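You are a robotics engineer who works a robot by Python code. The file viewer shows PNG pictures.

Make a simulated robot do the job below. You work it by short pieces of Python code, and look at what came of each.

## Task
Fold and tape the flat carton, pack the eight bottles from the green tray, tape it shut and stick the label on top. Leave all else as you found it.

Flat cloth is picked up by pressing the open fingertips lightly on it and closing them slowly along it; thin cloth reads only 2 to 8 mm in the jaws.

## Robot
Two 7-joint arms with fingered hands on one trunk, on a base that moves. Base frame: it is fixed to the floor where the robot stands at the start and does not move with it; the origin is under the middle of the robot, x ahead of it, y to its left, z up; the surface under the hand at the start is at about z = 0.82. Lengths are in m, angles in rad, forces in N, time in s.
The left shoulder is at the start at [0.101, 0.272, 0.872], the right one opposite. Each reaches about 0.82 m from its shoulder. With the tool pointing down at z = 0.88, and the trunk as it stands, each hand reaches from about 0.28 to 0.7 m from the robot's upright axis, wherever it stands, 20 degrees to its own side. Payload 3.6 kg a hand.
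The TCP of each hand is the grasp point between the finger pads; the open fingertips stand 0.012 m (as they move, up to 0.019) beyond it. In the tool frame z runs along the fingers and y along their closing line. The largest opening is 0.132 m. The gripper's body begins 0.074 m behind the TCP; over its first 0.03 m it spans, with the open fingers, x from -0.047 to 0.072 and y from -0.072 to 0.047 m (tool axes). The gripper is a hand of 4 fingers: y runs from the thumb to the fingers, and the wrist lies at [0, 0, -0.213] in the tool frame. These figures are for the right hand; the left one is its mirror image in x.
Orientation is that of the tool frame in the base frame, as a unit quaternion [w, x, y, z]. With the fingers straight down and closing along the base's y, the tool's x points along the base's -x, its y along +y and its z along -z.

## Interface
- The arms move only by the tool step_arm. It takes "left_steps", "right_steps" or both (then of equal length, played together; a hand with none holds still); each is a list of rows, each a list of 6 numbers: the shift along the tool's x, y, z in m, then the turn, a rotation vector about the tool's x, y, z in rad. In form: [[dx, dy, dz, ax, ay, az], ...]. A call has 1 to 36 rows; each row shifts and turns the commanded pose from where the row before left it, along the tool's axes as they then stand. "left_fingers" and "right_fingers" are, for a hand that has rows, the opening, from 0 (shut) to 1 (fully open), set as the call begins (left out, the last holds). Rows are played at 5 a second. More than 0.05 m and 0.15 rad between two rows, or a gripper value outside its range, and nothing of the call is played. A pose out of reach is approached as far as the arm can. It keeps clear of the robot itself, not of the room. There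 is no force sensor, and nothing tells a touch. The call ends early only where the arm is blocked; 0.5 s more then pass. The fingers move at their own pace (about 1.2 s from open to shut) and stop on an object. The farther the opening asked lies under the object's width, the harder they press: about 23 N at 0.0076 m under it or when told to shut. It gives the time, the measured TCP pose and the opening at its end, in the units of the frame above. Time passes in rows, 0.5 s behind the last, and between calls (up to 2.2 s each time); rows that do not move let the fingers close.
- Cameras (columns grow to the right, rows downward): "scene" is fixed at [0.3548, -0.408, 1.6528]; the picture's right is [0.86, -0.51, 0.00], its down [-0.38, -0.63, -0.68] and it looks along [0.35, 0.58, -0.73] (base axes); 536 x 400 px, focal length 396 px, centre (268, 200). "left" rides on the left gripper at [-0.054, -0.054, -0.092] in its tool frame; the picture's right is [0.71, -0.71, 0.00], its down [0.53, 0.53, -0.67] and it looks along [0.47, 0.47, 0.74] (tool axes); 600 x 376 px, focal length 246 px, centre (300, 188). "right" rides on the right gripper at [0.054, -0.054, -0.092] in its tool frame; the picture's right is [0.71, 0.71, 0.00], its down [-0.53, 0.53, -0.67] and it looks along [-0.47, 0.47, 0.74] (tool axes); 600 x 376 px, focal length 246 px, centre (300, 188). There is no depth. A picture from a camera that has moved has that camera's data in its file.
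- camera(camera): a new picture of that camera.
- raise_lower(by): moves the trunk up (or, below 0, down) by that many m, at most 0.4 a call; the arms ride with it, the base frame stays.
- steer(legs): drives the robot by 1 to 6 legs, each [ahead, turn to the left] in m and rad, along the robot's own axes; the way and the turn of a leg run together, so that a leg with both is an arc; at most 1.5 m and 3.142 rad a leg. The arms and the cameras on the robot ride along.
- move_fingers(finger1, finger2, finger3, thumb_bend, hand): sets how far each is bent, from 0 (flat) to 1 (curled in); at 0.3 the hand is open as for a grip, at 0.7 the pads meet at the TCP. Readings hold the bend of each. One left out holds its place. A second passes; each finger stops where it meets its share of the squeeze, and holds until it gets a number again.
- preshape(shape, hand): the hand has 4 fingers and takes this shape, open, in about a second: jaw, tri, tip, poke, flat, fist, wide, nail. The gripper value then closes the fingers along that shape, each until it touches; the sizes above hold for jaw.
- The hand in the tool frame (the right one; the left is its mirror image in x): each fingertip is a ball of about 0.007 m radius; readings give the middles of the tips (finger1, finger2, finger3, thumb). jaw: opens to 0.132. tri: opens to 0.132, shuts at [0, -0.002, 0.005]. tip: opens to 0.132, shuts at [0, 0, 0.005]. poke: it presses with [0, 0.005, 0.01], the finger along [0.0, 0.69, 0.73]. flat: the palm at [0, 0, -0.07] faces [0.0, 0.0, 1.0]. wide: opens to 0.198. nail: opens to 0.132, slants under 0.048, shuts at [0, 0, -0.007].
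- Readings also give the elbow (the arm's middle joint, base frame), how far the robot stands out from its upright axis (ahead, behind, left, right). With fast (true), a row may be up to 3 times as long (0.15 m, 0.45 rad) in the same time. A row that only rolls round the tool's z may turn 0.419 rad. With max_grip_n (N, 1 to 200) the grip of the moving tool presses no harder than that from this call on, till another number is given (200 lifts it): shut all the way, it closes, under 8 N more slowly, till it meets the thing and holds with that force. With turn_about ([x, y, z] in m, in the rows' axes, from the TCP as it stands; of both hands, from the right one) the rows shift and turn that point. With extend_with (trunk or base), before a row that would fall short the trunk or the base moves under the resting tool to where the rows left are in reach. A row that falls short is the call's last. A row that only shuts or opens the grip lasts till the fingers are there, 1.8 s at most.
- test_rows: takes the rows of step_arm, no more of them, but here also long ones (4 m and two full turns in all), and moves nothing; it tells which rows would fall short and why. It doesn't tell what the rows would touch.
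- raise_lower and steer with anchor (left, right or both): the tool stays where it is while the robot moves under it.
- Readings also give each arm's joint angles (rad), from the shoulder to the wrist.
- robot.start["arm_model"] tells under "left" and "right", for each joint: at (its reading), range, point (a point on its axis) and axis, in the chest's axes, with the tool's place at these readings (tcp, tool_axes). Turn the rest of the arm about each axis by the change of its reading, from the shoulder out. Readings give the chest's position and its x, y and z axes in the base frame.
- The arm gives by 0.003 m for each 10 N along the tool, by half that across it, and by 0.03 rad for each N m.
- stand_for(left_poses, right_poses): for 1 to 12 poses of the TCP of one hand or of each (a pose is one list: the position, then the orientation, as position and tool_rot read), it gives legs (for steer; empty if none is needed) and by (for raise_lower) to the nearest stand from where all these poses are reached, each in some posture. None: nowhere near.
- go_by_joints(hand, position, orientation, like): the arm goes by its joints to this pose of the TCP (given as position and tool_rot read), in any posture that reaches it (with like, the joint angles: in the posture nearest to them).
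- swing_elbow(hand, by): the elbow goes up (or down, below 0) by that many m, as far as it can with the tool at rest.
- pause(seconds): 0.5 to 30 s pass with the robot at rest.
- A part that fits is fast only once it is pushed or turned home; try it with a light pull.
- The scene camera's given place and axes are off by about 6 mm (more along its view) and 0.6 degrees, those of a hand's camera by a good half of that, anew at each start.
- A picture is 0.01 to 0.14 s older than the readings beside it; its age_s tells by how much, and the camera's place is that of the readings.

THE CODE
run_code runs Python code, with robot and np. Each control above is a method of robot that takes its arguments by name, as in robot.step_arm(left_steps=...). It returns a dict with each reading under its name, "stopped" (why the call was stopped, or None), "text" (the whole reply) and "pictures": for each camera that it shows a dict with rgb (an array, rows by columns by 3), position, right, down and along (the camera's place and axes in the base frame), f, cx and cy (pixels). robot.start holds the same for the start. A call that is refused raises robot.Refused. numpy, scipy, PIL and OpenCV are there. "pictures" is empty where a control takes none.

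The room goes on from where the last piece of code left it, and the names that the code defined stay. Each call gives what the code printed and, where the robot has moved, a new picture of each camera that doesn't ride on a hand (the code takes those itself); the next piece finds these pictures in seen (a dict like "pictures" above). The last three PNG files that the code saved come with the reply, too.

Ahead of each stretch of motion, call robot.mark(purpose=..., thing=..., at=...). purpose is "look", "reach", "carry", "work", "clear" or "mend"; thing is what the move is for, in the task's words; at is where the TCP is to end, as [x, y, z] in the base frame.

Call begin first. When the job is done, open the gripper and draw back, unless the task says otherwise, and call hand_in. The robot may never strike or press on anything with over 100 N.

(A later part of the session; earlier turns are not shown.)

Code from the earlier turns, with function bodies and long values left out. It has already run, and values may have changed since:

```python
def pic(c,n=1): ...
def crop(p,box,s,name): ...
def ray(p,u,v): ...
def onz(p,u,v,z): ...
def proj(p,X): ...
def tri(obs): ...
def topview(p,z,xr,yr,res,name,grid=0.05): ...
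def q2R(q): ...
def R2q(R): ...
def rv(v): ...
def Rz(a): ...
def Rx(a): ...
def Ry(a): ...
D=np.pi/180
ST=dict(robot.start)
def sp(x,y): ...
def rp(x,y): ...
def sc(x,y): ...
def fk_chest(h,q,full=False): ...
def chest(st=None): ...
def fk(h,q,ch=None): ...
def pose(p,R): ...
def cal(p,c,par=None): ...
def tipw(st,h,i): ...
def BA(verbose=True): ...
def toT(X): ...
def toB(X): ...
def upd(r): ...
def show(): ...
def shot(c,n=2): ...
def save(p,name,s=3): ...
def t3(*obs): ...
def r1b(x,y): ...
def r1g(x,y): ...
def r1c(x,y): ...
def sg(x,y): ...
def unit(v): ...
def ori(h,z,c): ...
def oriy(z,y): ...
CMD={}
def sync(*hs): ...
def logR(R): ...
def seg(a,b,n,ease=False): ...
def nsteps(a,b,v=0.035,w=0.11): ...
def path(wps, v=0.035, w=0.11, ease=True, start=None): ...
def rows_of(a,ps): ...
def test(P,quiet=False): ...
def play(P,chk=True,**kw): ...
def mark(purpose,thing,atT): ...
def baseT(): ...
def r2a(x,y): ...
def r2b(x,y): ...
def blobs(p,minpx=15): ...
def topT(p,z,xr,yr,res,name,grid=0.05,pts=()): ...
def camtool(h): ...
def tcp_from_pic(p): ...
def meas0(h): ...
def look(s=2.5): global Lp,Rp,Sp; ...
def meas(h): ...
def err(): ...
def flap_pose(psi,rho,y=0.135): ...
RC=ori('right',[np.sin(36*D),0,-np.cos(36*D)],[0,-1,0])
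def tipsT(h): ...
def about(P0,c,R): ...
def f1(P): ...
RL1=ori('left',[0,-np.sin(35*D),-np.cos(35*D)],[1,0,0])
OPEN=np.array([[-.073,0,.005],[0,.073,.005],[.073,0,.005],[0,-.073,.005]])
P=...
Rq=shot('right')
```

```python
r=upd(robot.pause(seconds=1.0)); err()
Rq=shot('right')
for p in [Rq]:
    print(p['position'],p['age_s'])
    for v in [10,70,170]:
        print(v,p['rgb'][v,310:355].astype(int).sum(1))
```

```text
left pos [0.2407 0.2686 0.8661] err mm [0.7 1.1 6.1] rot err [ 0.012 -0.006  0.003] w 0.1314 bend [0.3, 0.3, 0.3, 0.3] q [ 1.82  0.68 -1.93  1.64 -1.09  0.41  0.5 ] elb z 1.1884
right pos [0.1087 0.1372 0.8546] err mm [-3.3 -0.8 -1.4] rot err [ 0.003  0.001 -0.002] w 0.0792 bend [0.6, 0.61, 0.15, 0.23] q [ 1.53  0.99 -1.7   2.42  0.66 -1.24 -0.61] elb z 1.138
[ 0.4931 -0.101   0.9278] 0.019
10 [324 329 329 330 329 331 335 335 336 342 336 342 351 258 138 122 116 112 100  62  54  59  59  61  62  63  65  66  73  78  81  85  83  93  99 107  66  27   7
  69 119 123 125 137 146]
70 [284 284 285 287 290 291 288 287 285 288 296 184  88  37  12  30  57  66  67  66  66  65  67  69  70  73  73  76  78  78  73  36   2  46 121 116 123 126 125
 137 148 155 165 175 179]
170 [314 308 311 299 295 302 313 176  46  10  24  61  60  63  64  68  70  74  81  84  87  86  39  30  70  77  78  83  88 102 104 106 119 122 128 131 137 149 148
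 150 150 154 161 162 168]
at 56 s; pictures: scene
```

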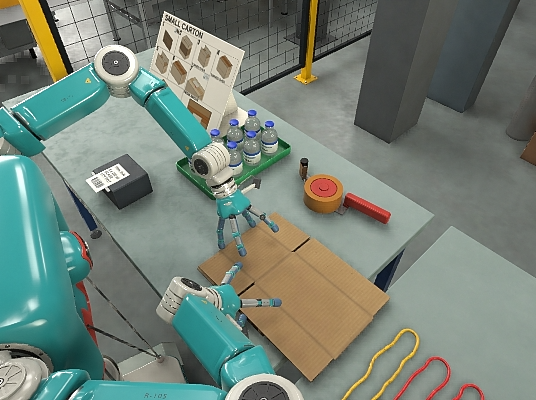

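```python
def gap(p,tag=''):
    # edge columns of top flap and lower flap in the right camera
    for v in [10,70,170]:
        row=p['rgb'][v].astype(int).sum(1); print(tag,v,row[305:375])
mark('work','flat carton',[0.113,0.138,0.864])
P=path({'right':[([0.113,0.138,0.864],RC)]},v=0.0012,ease=False)
play(P); err(); print(tipsT('right')); look()
```

```text
left pos [0.2416 0.2691 0.8654] err mm [1.6 1.6 5.4] rot err [ 0.013 -0.011  0.005] w 0.1317 bend [0.3, 0.3, 0.3, 0.3] q [ 1.83  0.68 -1.94  1.65 -1.1   0.4   0.51] elb z 1.1927
right pos [0.1124 0.1372 0.8631] err mm [-0.6 -0.8 -0.9] rot err [ 0.003  0.001 -0.001] w 0.0792 bend [0.6, 0.61, 0.15, 0.23] q [ 1.56  1.   -1.69  2.42  0.69 -1.23 -0.62] elb z 1.1444
[[0.102  0.1207 0.8491]
 [0.1038 0.1516 0.8498]
 [0.161  0.1978 0.9014]
 [0.1621 0.073  0.905 ]]
at 58 s; pictures: scene, a.png, b.png, c.png
```

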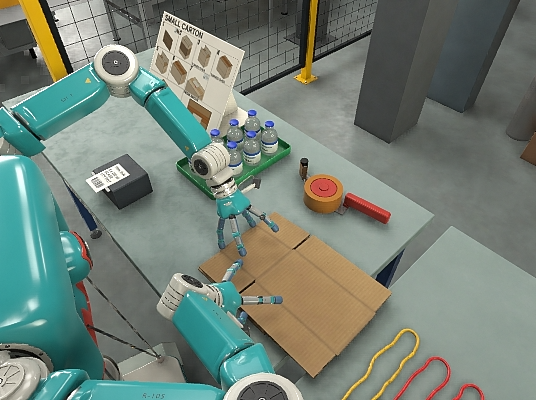

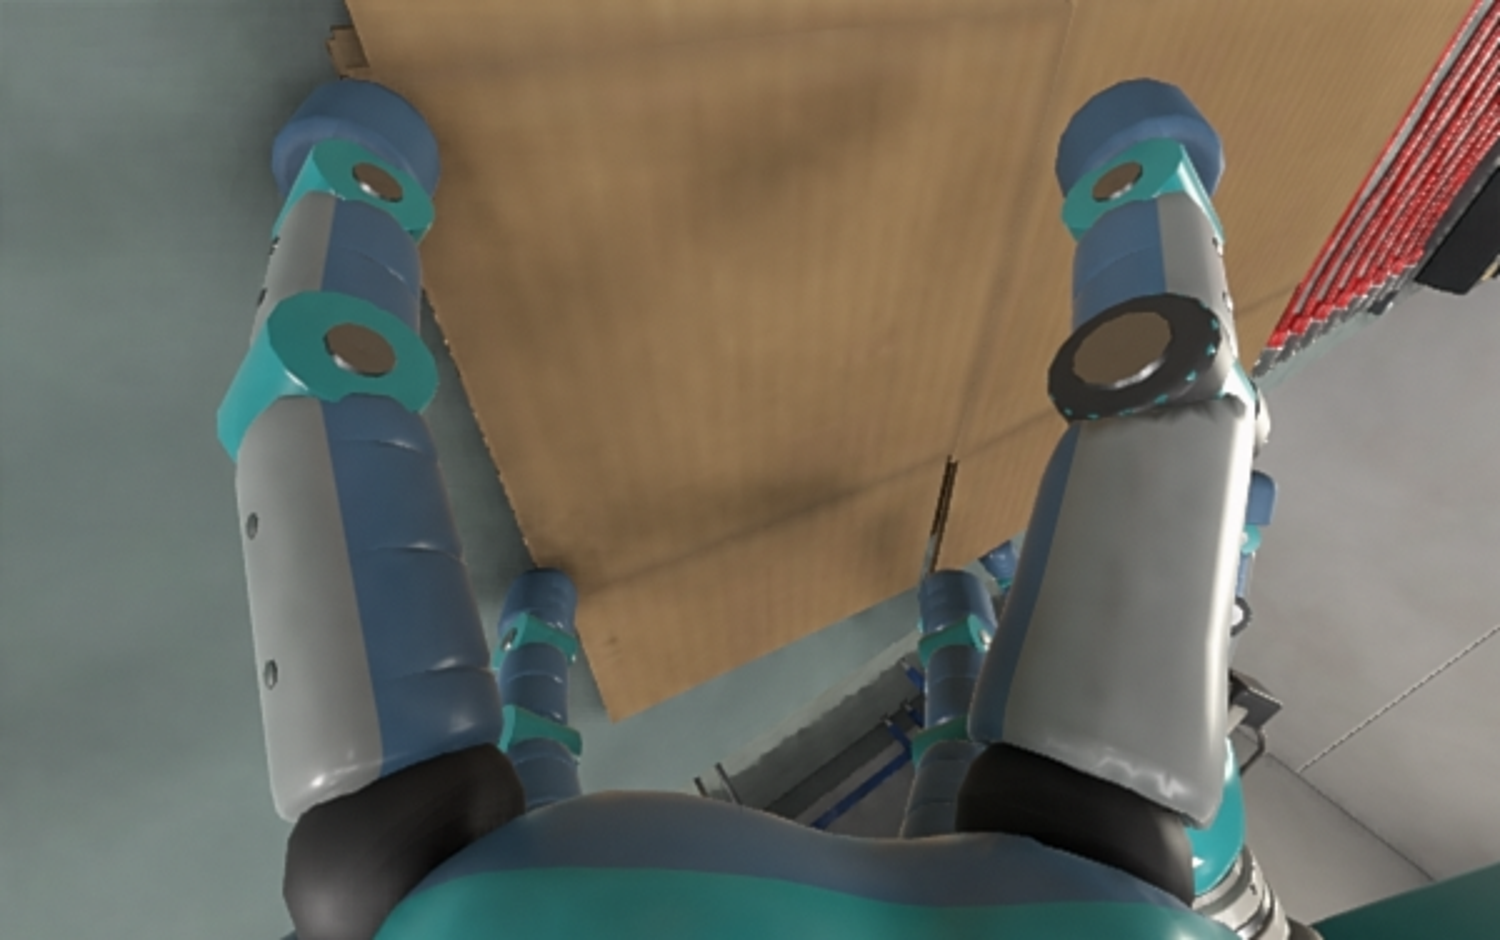

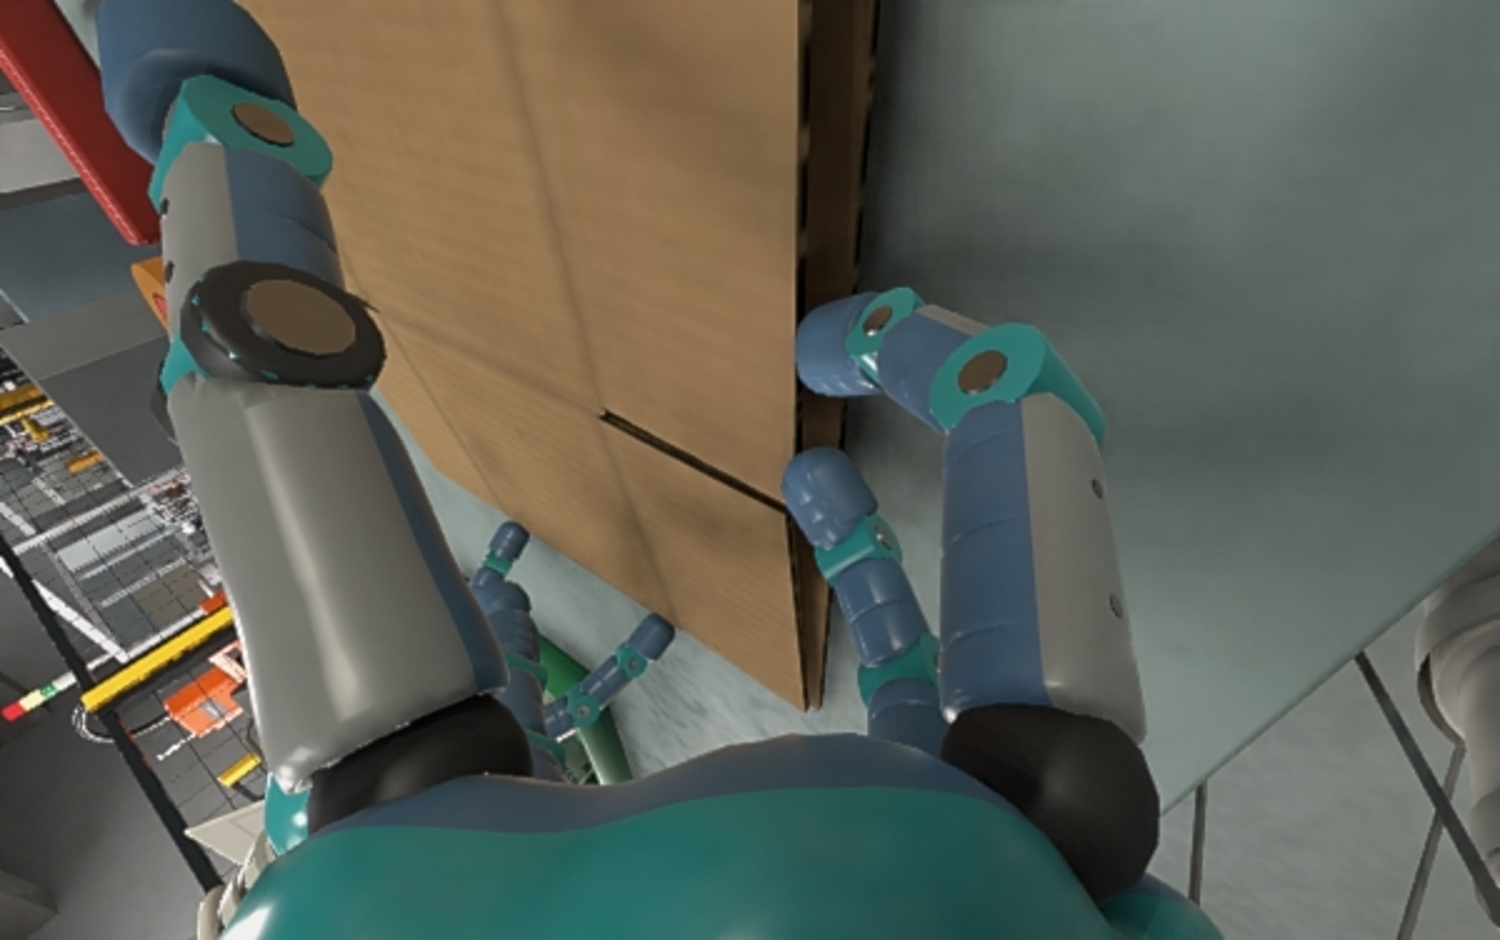

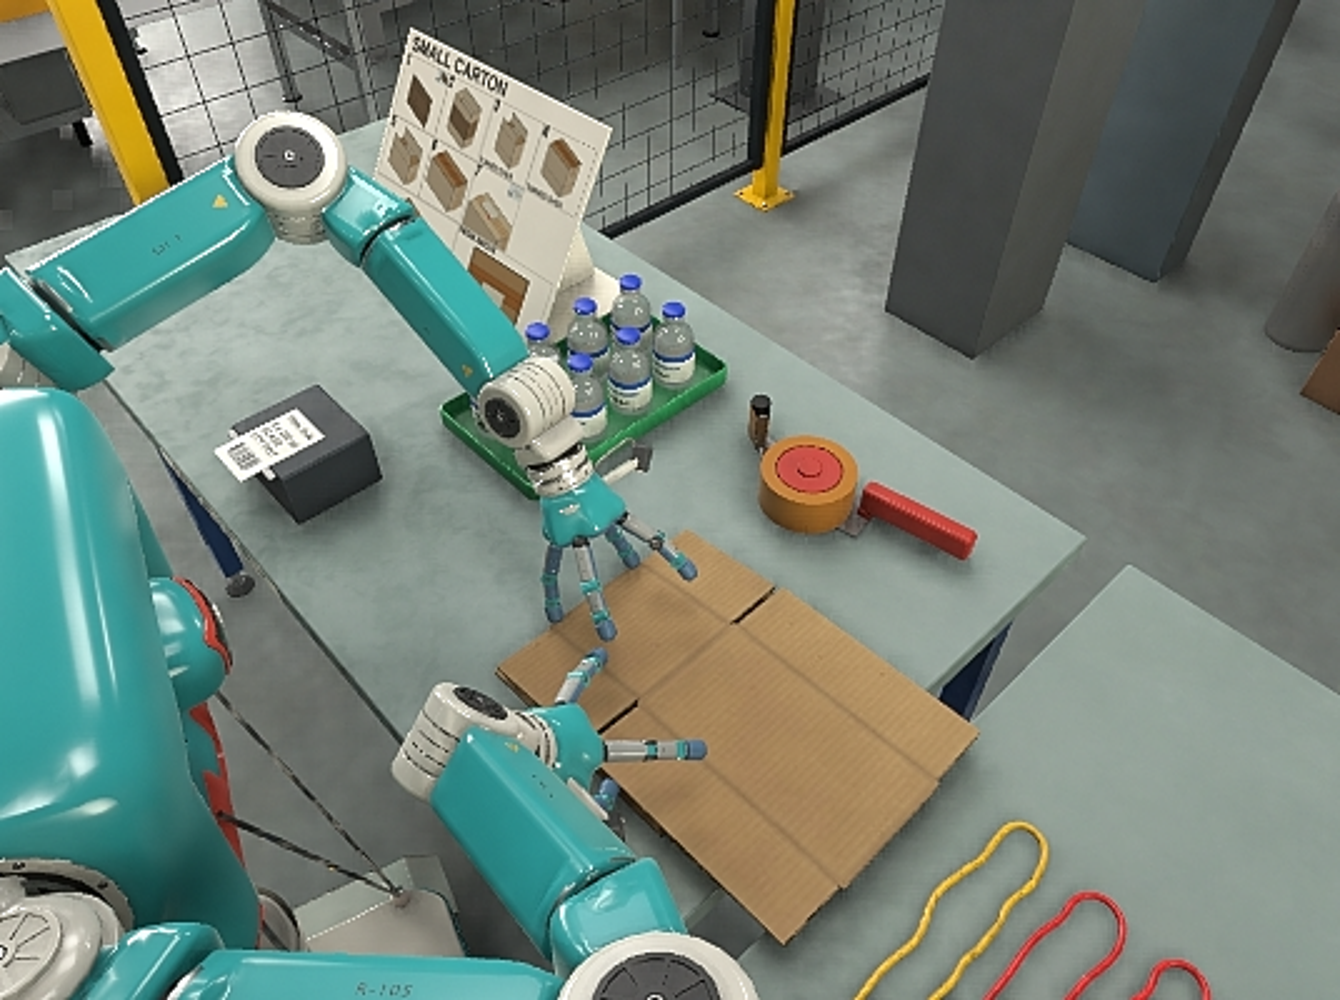

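```python
print('B',t3((Lp,952/2.5,458/2.5),(Rp,602/2.5,414/2.5),(Sp,638/2.5,702/2.5)))
print('nearright',toT(onz(Sp,784/2.5,943/2.5,0.846)),toT(onz(Sp,784/2.5,943/2.5,0.856)),'far',toT(onz(Sp,978/2.5,734/2.5,0.846)),toT(onz(Sp,978/2.5,734/2.5,0.856)))
for z in [0.843,0.846,0.849,0.852]: print(z,toT(onz(Rp,797/2.5,30/2.5,z)),toT(onz(Rp,795/2.5,430/2.5,z)))
for z in [0.82,0.824,0.828]: print(z,toT(onz(Rp,878/2.5,30/2.5,z)),toT(onz(Rp,846/2.5,430/2.5,z)),toT(onz(Rp,821/2.5,708/2.5,z)))
crop(Rp,(280,0,380,300),5,'a.png'); crop(Sp,(185,205,395,390),7,'b.png')
```

```text
B (array([0.1787, 0.1708, 0.8434]), [[0.6, -0.6], [0.5, 0.4], [-0.1, -0.0]])
nearright [ 0.1182 -0.0712  0.846 ] [ 0.115  -0.0729  0.856 ] far [ 0.3842 -0.0657  0.846 ] [ 0.3777 -0.0675  0.856 ]
0.843 [0.1162 0.0738 0.843 ] [0.1128 0.1466 0.843 ]
0.846 [0.1143 0.0734 0.846 ] [0.111  0.1438 0.846 ]
0.849 [0.1124 0.073  0.849 ] [0.1092 0.1411 0.849 ]
0.852 [0.1105 0.0726 0.852 ] [0.1074 0.1383 0.852 ]
0.82 [0.1145 0.0758 0.82  ] [0.1113 0.1606 0.82  ] [0.1069 0.3043 0.82  ]
0.824 [0.1126 0.0753 0.824 ] [0.1094 0.1572 0.824 ] [0.1052 0.2959 0.824 ]
0.828 [0.1106 0.0749 0.828 ] [0.1075 0.1537 0.828 ] [0.1035 0.2875 0.828 ]
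at 58 s; pictures: a.png, b.png
```

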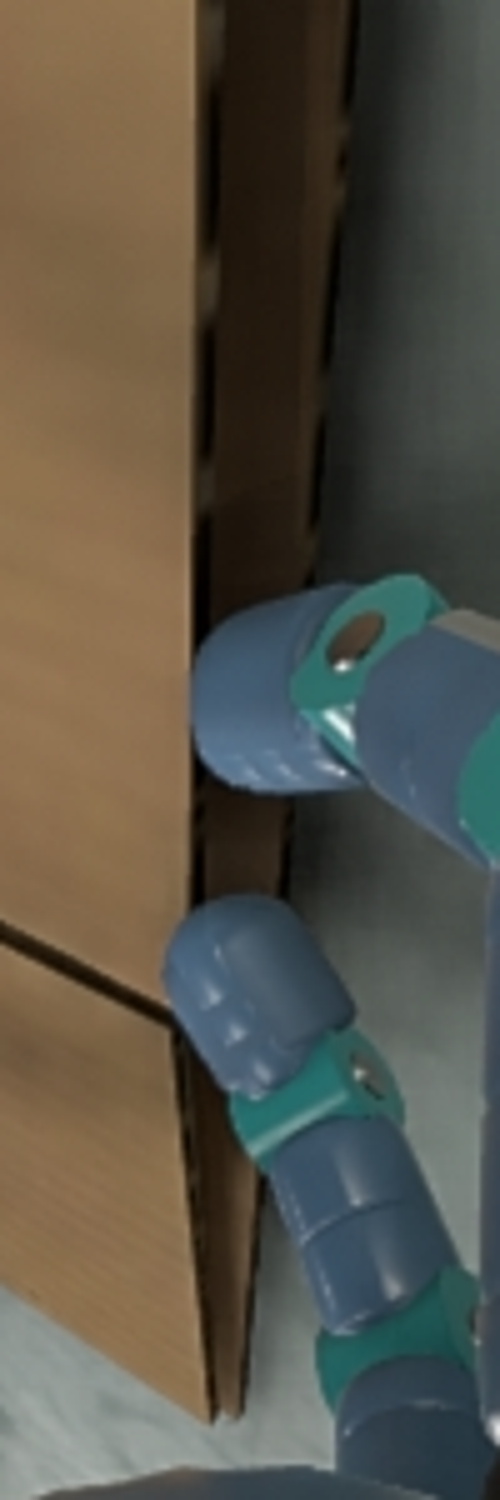

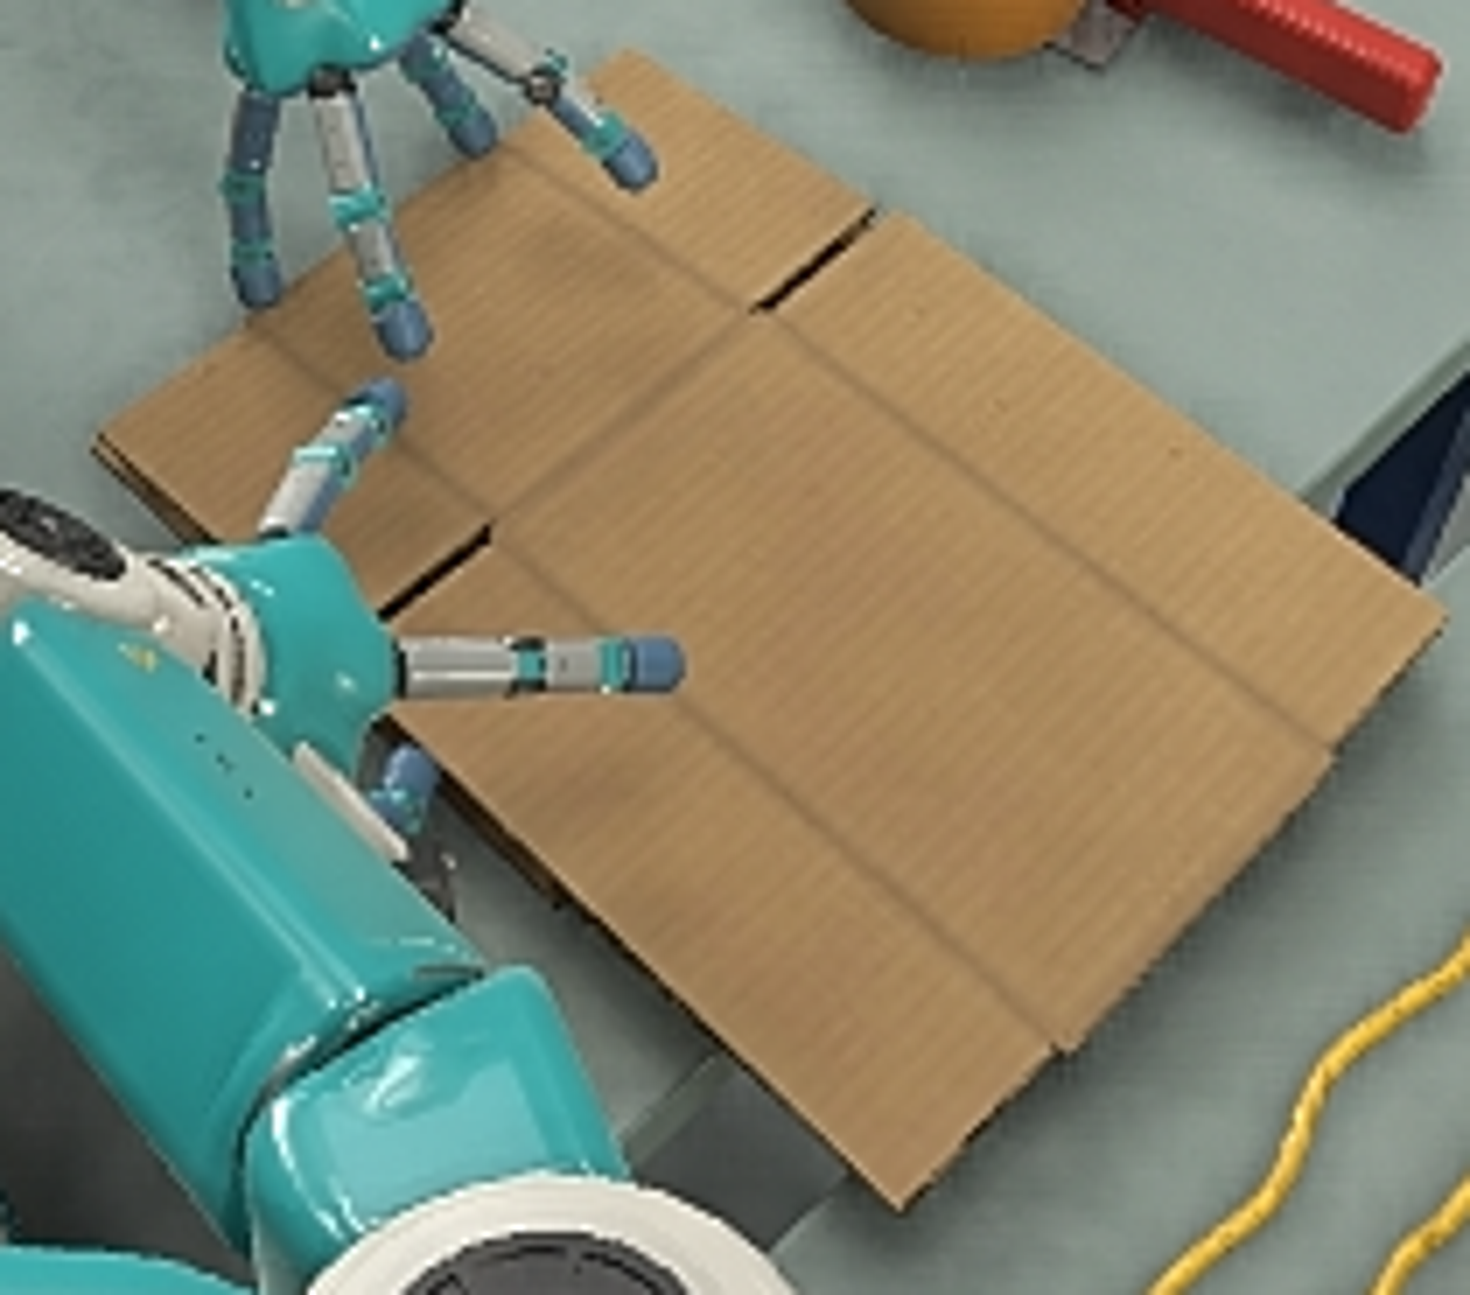

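```python
P0=CMD['right']; tp=np.array(ST['right_fingertips']); c2=P0[0]+P0[1]@tp[1]
def sh(P,d): return (P[0]+np.array(d,float),P[1])
def tipc(P,i): return P[0]+P[1]@tp[i]
Pa=sh(about(P0,c2,Rx(26*D)),[0.001,-0.001,0.0005]); Pb=sh(about(P0,c2,Rz(28*D)@Rx(26*D)),[0.0015,-0.004,0.001])
for Q in [P0,Pa,Pb]: print(tipc(Q,0),tipc(Q,1),tipc(Q,3),Q[0]-0.213*Q[1][:,2])
mark('work','flat carton',Pb[0])
P=path({'right':[Pa,Pb]},w=0.06,ease=False)
play(P); err(); print(tipsT('right')); look()
```

```text
[0.1026 0.1215 0.85  ] [0.1043 0.1524 0.8507] [0.1628 0.074  0.9061] [-0.0122  0.138   1.0363]
[0.1036 0.1239 0.837 ] [0.1053 0.1514 0.8512] [0.1638 0.0566 0.8666] [-0.0112  0.0571  1.0117]
[0.1172 0.1233 0.8375] [0.1058 0.1484 0.8517] [0.2019 0.0922 0.8671] [0.0472 0.0104 1.0122]
left pos [0.2407 0.2671 0.8641] err mm [ 0.7 -0.4  4.1] rot err [ 0.009 -0.021  0.005] w 0.1317 bend [0.3, 0.3, 0.3, 0.3] q [ 1.83  0.67 -1.95  1.65 -1.11  0.38  0.52] elb z 1.1939
right pos [0.1209 0.1357 0.8577] err mm [-1.4 -0.1  0.3] rot err [-0.002 -0.003 -0.001] w 0.0793 bend [0.6, 0.62, 0.15, 0.23] q [ 2.01  1.02 -2.45  2.11  1.18  0.15 -1.26] elb z 1.2486
[[0.1163 0.1235 0.8375]
 [0.1045 0.1487 0.8528]
 [0.1458 0.1921 0.9186]
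 [0.2004 0.092  0.8677]]
at 61 s; pictures: scene, a.png, b.png, c.png
```

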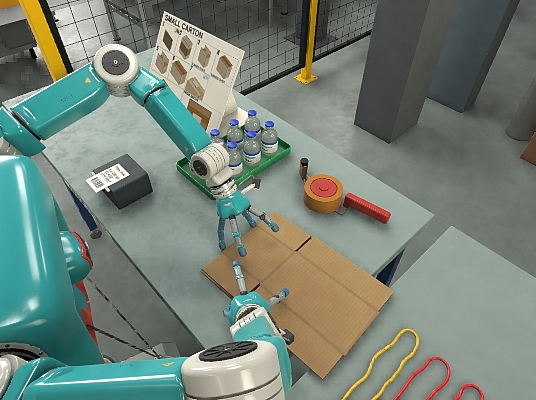

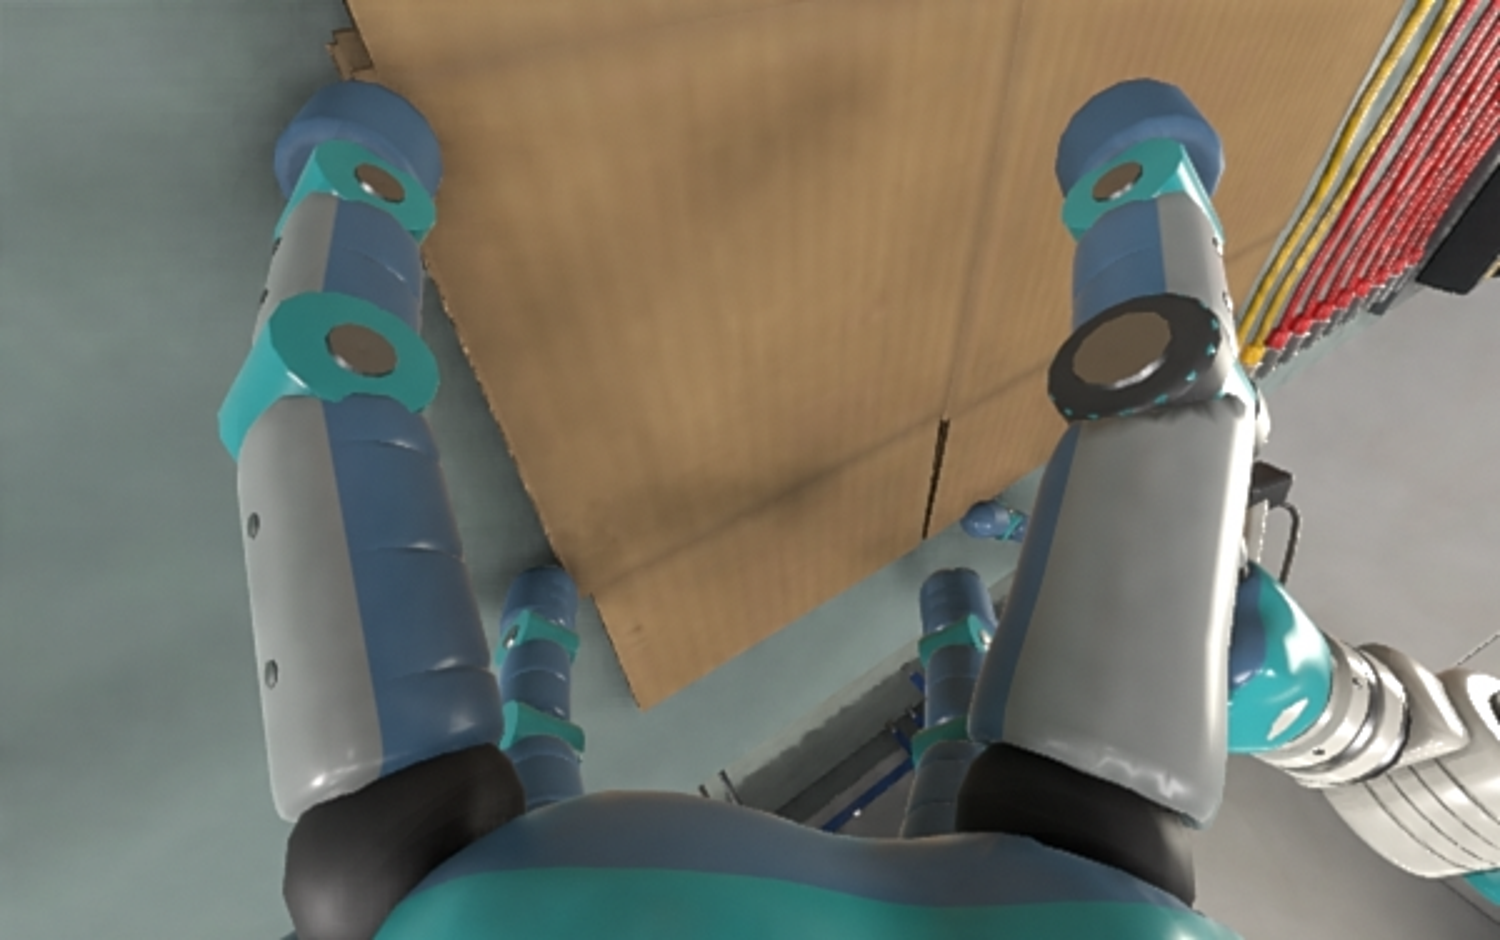

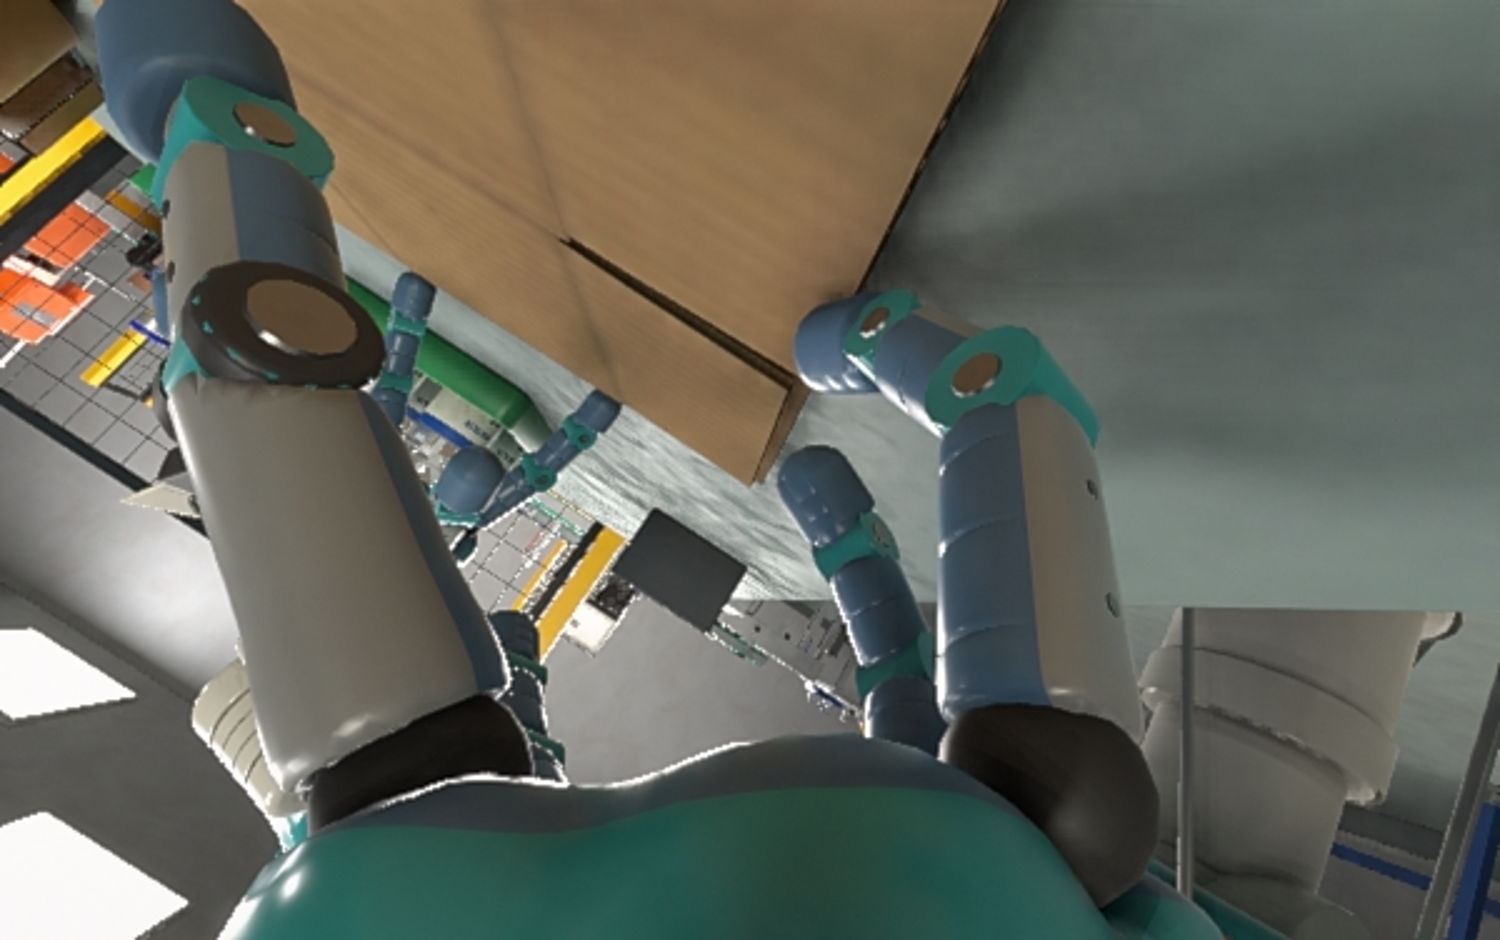

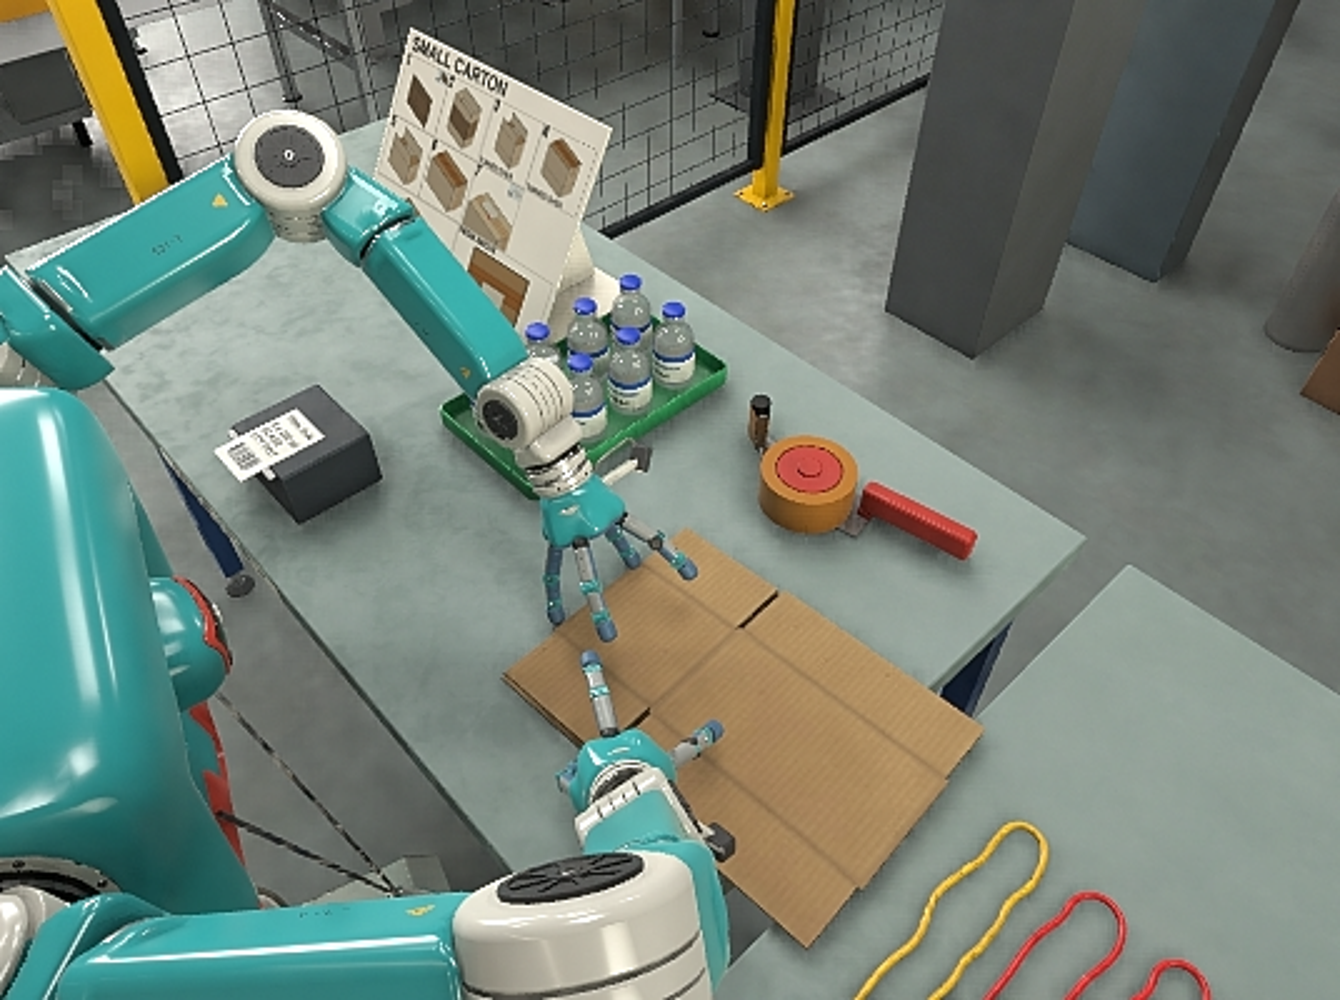

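```python
print('B',t3((Lp,945/2.5,418/2.5),(Rp,564/2.5,238/2.5),(Sp,650/2.5,709/2.5)))
print('short tip',t3((Lp,922/2.5,540/2.5),(Rp,788/2.5,389/2.5)))
print('nearleft',t3((Lp,645/2.5,711/2.5),(Rp,751/2.5,484/2.5),(Sp,502/2.5,674/2.5)))
for k,a in {'nearright':(807,947),'farright':(983,730),'Cfar':(950,777),'Cnear':(860,890),'Bfar':(738,628)}.items(): print(k,toT(onz(Sp,a[0]/2.5,a[1]/2.5,0.832)),toT(onz(Sp,a[0]/2.5,a[1]/2.5,0.84)))
print('A',[toT(onz(Lp,u/2.5,v/2.5,0.826)) for u,v in [(340,70),(440,290),(550,545)]])
crop(Rp,(200,0,420,220),6,'a.png'); crop(Sp,(185,205,400,390),7,'b.png')
```

```text
B (array([0.1863, 0.1631, 0.8312]), [[0.3, -0.9], [-0.3, 0.6], [-0.3, 0.1]])
short tip (array([0.1203, 0.1596, 0.8324]), [[0.1, 0.5], [-0.1, -0.9]])
nearleft (array([0.1096, 0.2907, 0.8269]), [[-1.2, -0.1], [0.8, 1.4], [0.7, -0.0]])
nearright [ 0.1339 -0.0832  0.832 ] [ 0.1312 -0.0845  0.84  ]
farright [ 0.4002 -0.0639  0.832 ] [ 0.3949 -0.0653  0.84  ]
Cfar [ 0.3385 -0.0717  0.832 ] [ 0.3338 -0.0731  0.84  ]
Cnear [ 0.2002 -0.0825  0.832 ] [ 0.1969 -0.0838  0.84  ]
Bfar [0.3147 0.172  0.832 ] [0.3103 0.1683 0.84  ]
A [array([0.301, 0.31 , 0.826]), array([0.2689, 0.3073, 0.826 ]), array([0.2018, 0.3029, 0.826 ])]
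at 61 s; pictures: a.png, b.png
```

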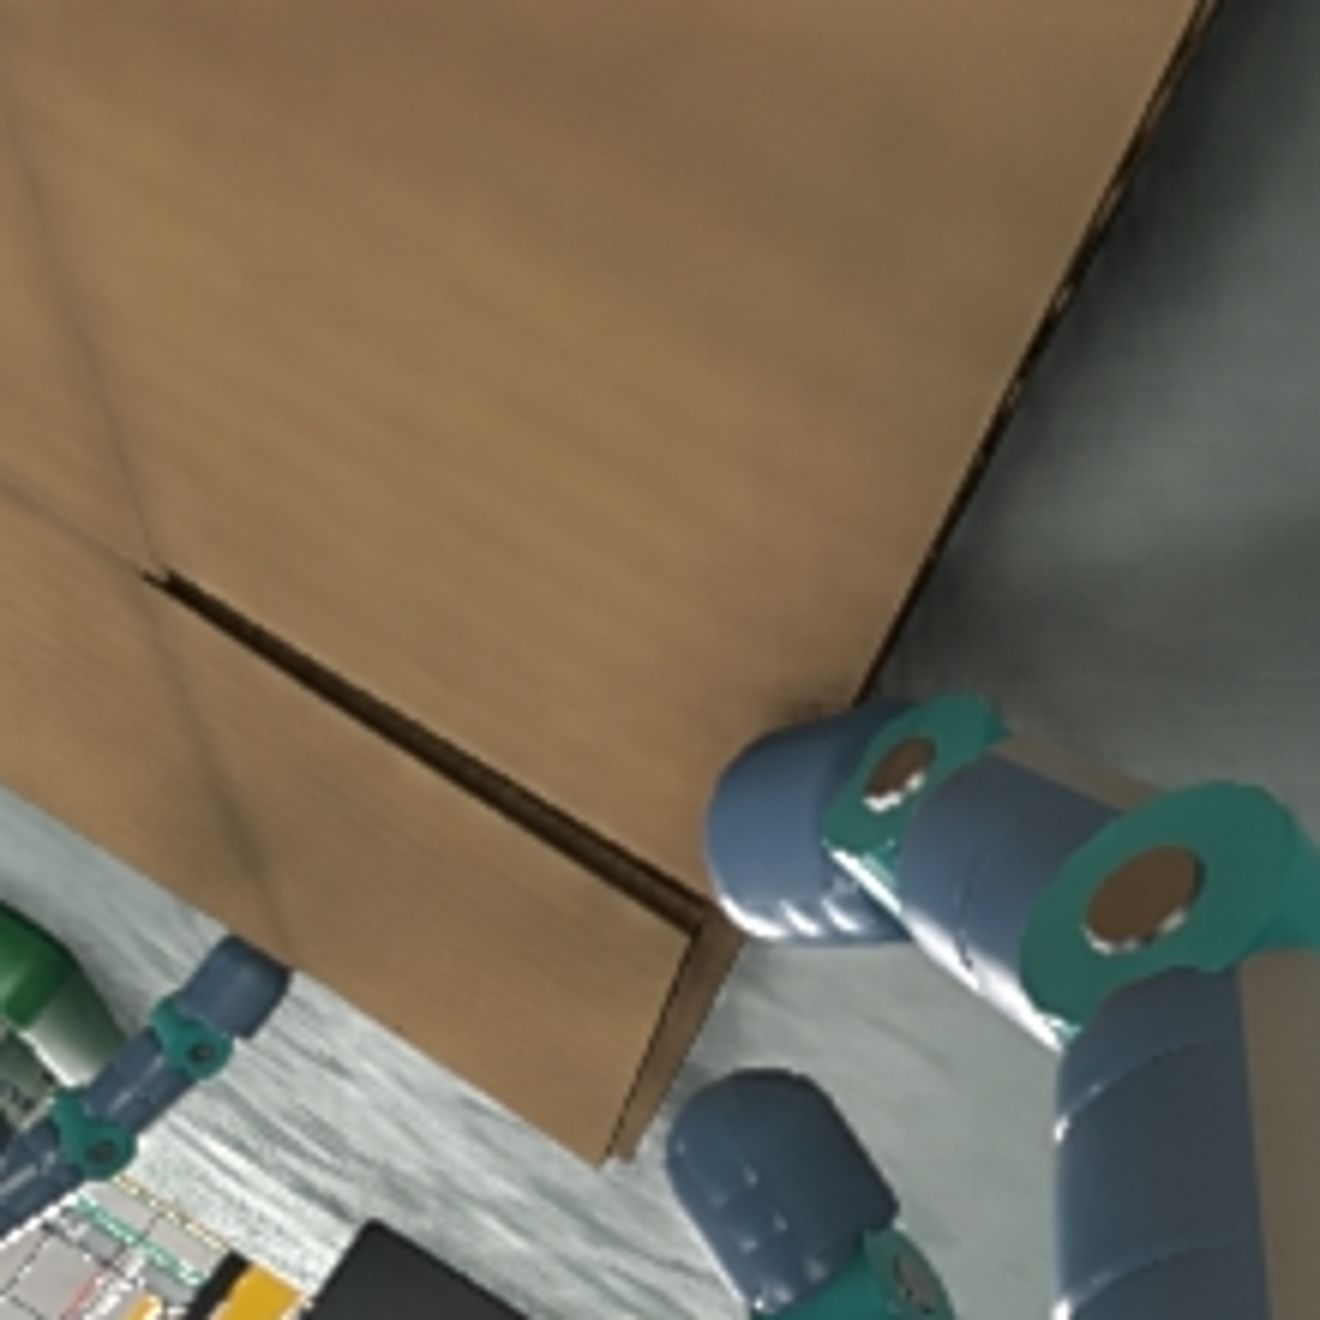

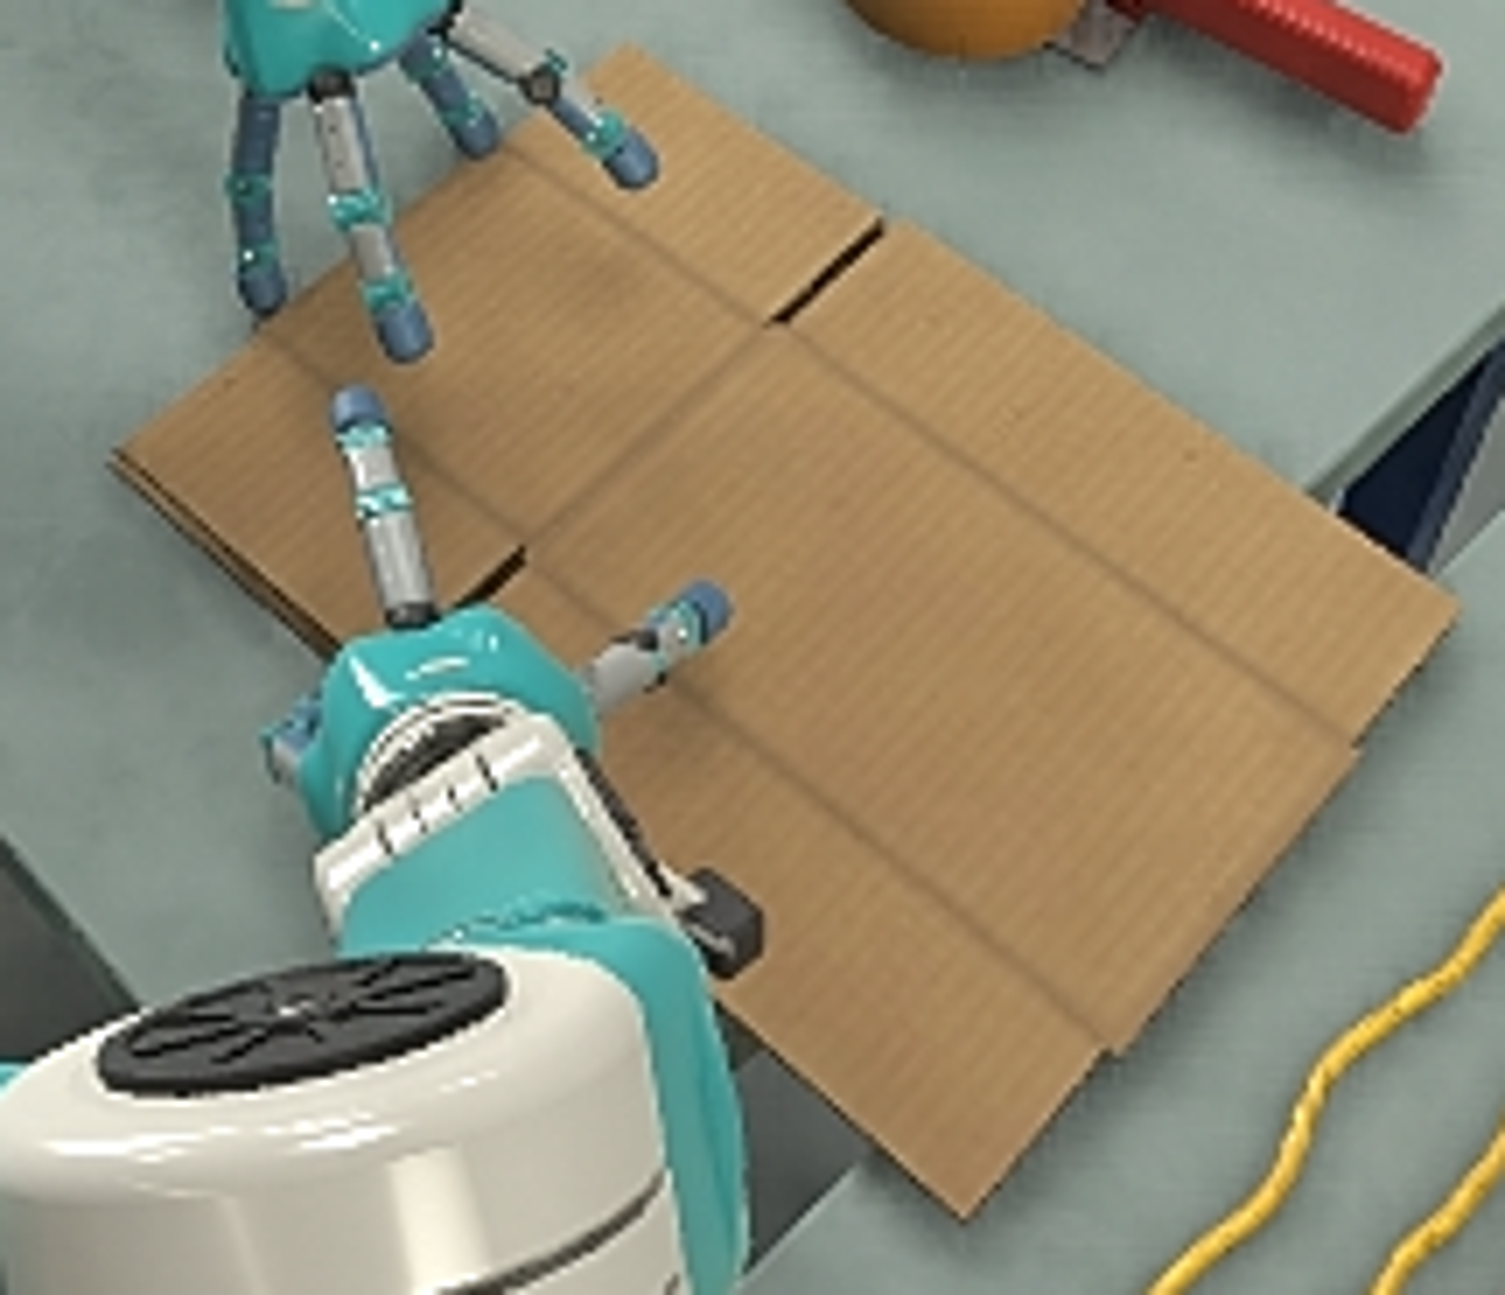

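```python
YAW=4.1*D
RL2=Rz(YAW)@ori('left',[0,-np.sin(27*D),-np.cos(27*D)],[1,0,0]); oL=(OPEN@RL2.T)[:2].mean(0); print(OPEN@RL2.T)
RR2=Rz(58*D)@RC; print(tp@RR2.T)
uA=np.array([-np.sin(YAW),np.cos(YAW),0])
Amid=np.array([0.2425,0.3058,0]); Cmid=Amid-0.384*uA; print(Cmid)
pl=Amid+0.014*uA+[0,0,0.842]-oL
pr=Cmid-0.016*uA+[-0.01,0,0.845]-RR2@tp[1]
mark('mend','flat carton',pr)
P=path({'left':[(CMD['left'][0]+[0,0,0.022],RL1),(pl+[0,0,0.004],RL2),(pl,RL2)],'right':[(CMD['right'][0]+[-0.005,0,0.03],CMD['right'][1]),(pr+[0,0,0.03],RR2),(pr,RR2)]},v=[0.012,0.035,0.012],ease=False)
play(P); sync(); err(); print(tipsT('left'),tipsT('right')); look()
```

```text
[[ 0.0484  0.0473 -0.0279]
 [-0.0546  0.0399 -0.0279]
 [-0.048  -0.0518  0.019 ]
 [ 0.0549 -0.0444  0.019 ]]
[[ 0.0085 -0.0175 -0.014 ]
 [-0.0168  0.0003 -0.0133]
 [-0.0259  0.0733  0.0382]
 [ 0.0806  0.0083  0.0421]]
[ 0.27   -0.0772  0.    ]
left pos [0.2449 0.2769 0.8682] err mm [0. 0. 0.] rot err [0. 0. 0.] w 0.1317 bend [0.3, 0.3, 0.3, 0.3] q [ 1.91  0.64 -1.99  1.63 -1.08  0.49  0.62] elb z 1.215
right pos [ 0.2772 -0.0951  0.8573] err mm [0. 0. 0.] rot err [0. 0. 0.] w 0.0787 bend [0.6, 0.62, 0.15, 0.23] q [ 1.59  0.9  -2.12  0.81 -0.13  1.04 -0.83] elb z 1.1403
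[[0.2932 0.3248 0.8407]
 [0.1919 0.3156 0.8396]
 [0.197  0.225  0.8869]
 [0.2998 0.232  0.8881]] [[ 0.2856 -0.1127  0.8441]
 [ 0.2599 -0.0943  0.8447]
 [ 0.2513 -0.0219  0.8957]
 [ 0.3568 -0.0873  0.8987]]
at 65 s; pictures: scene, a.png, b.png, c.png
```

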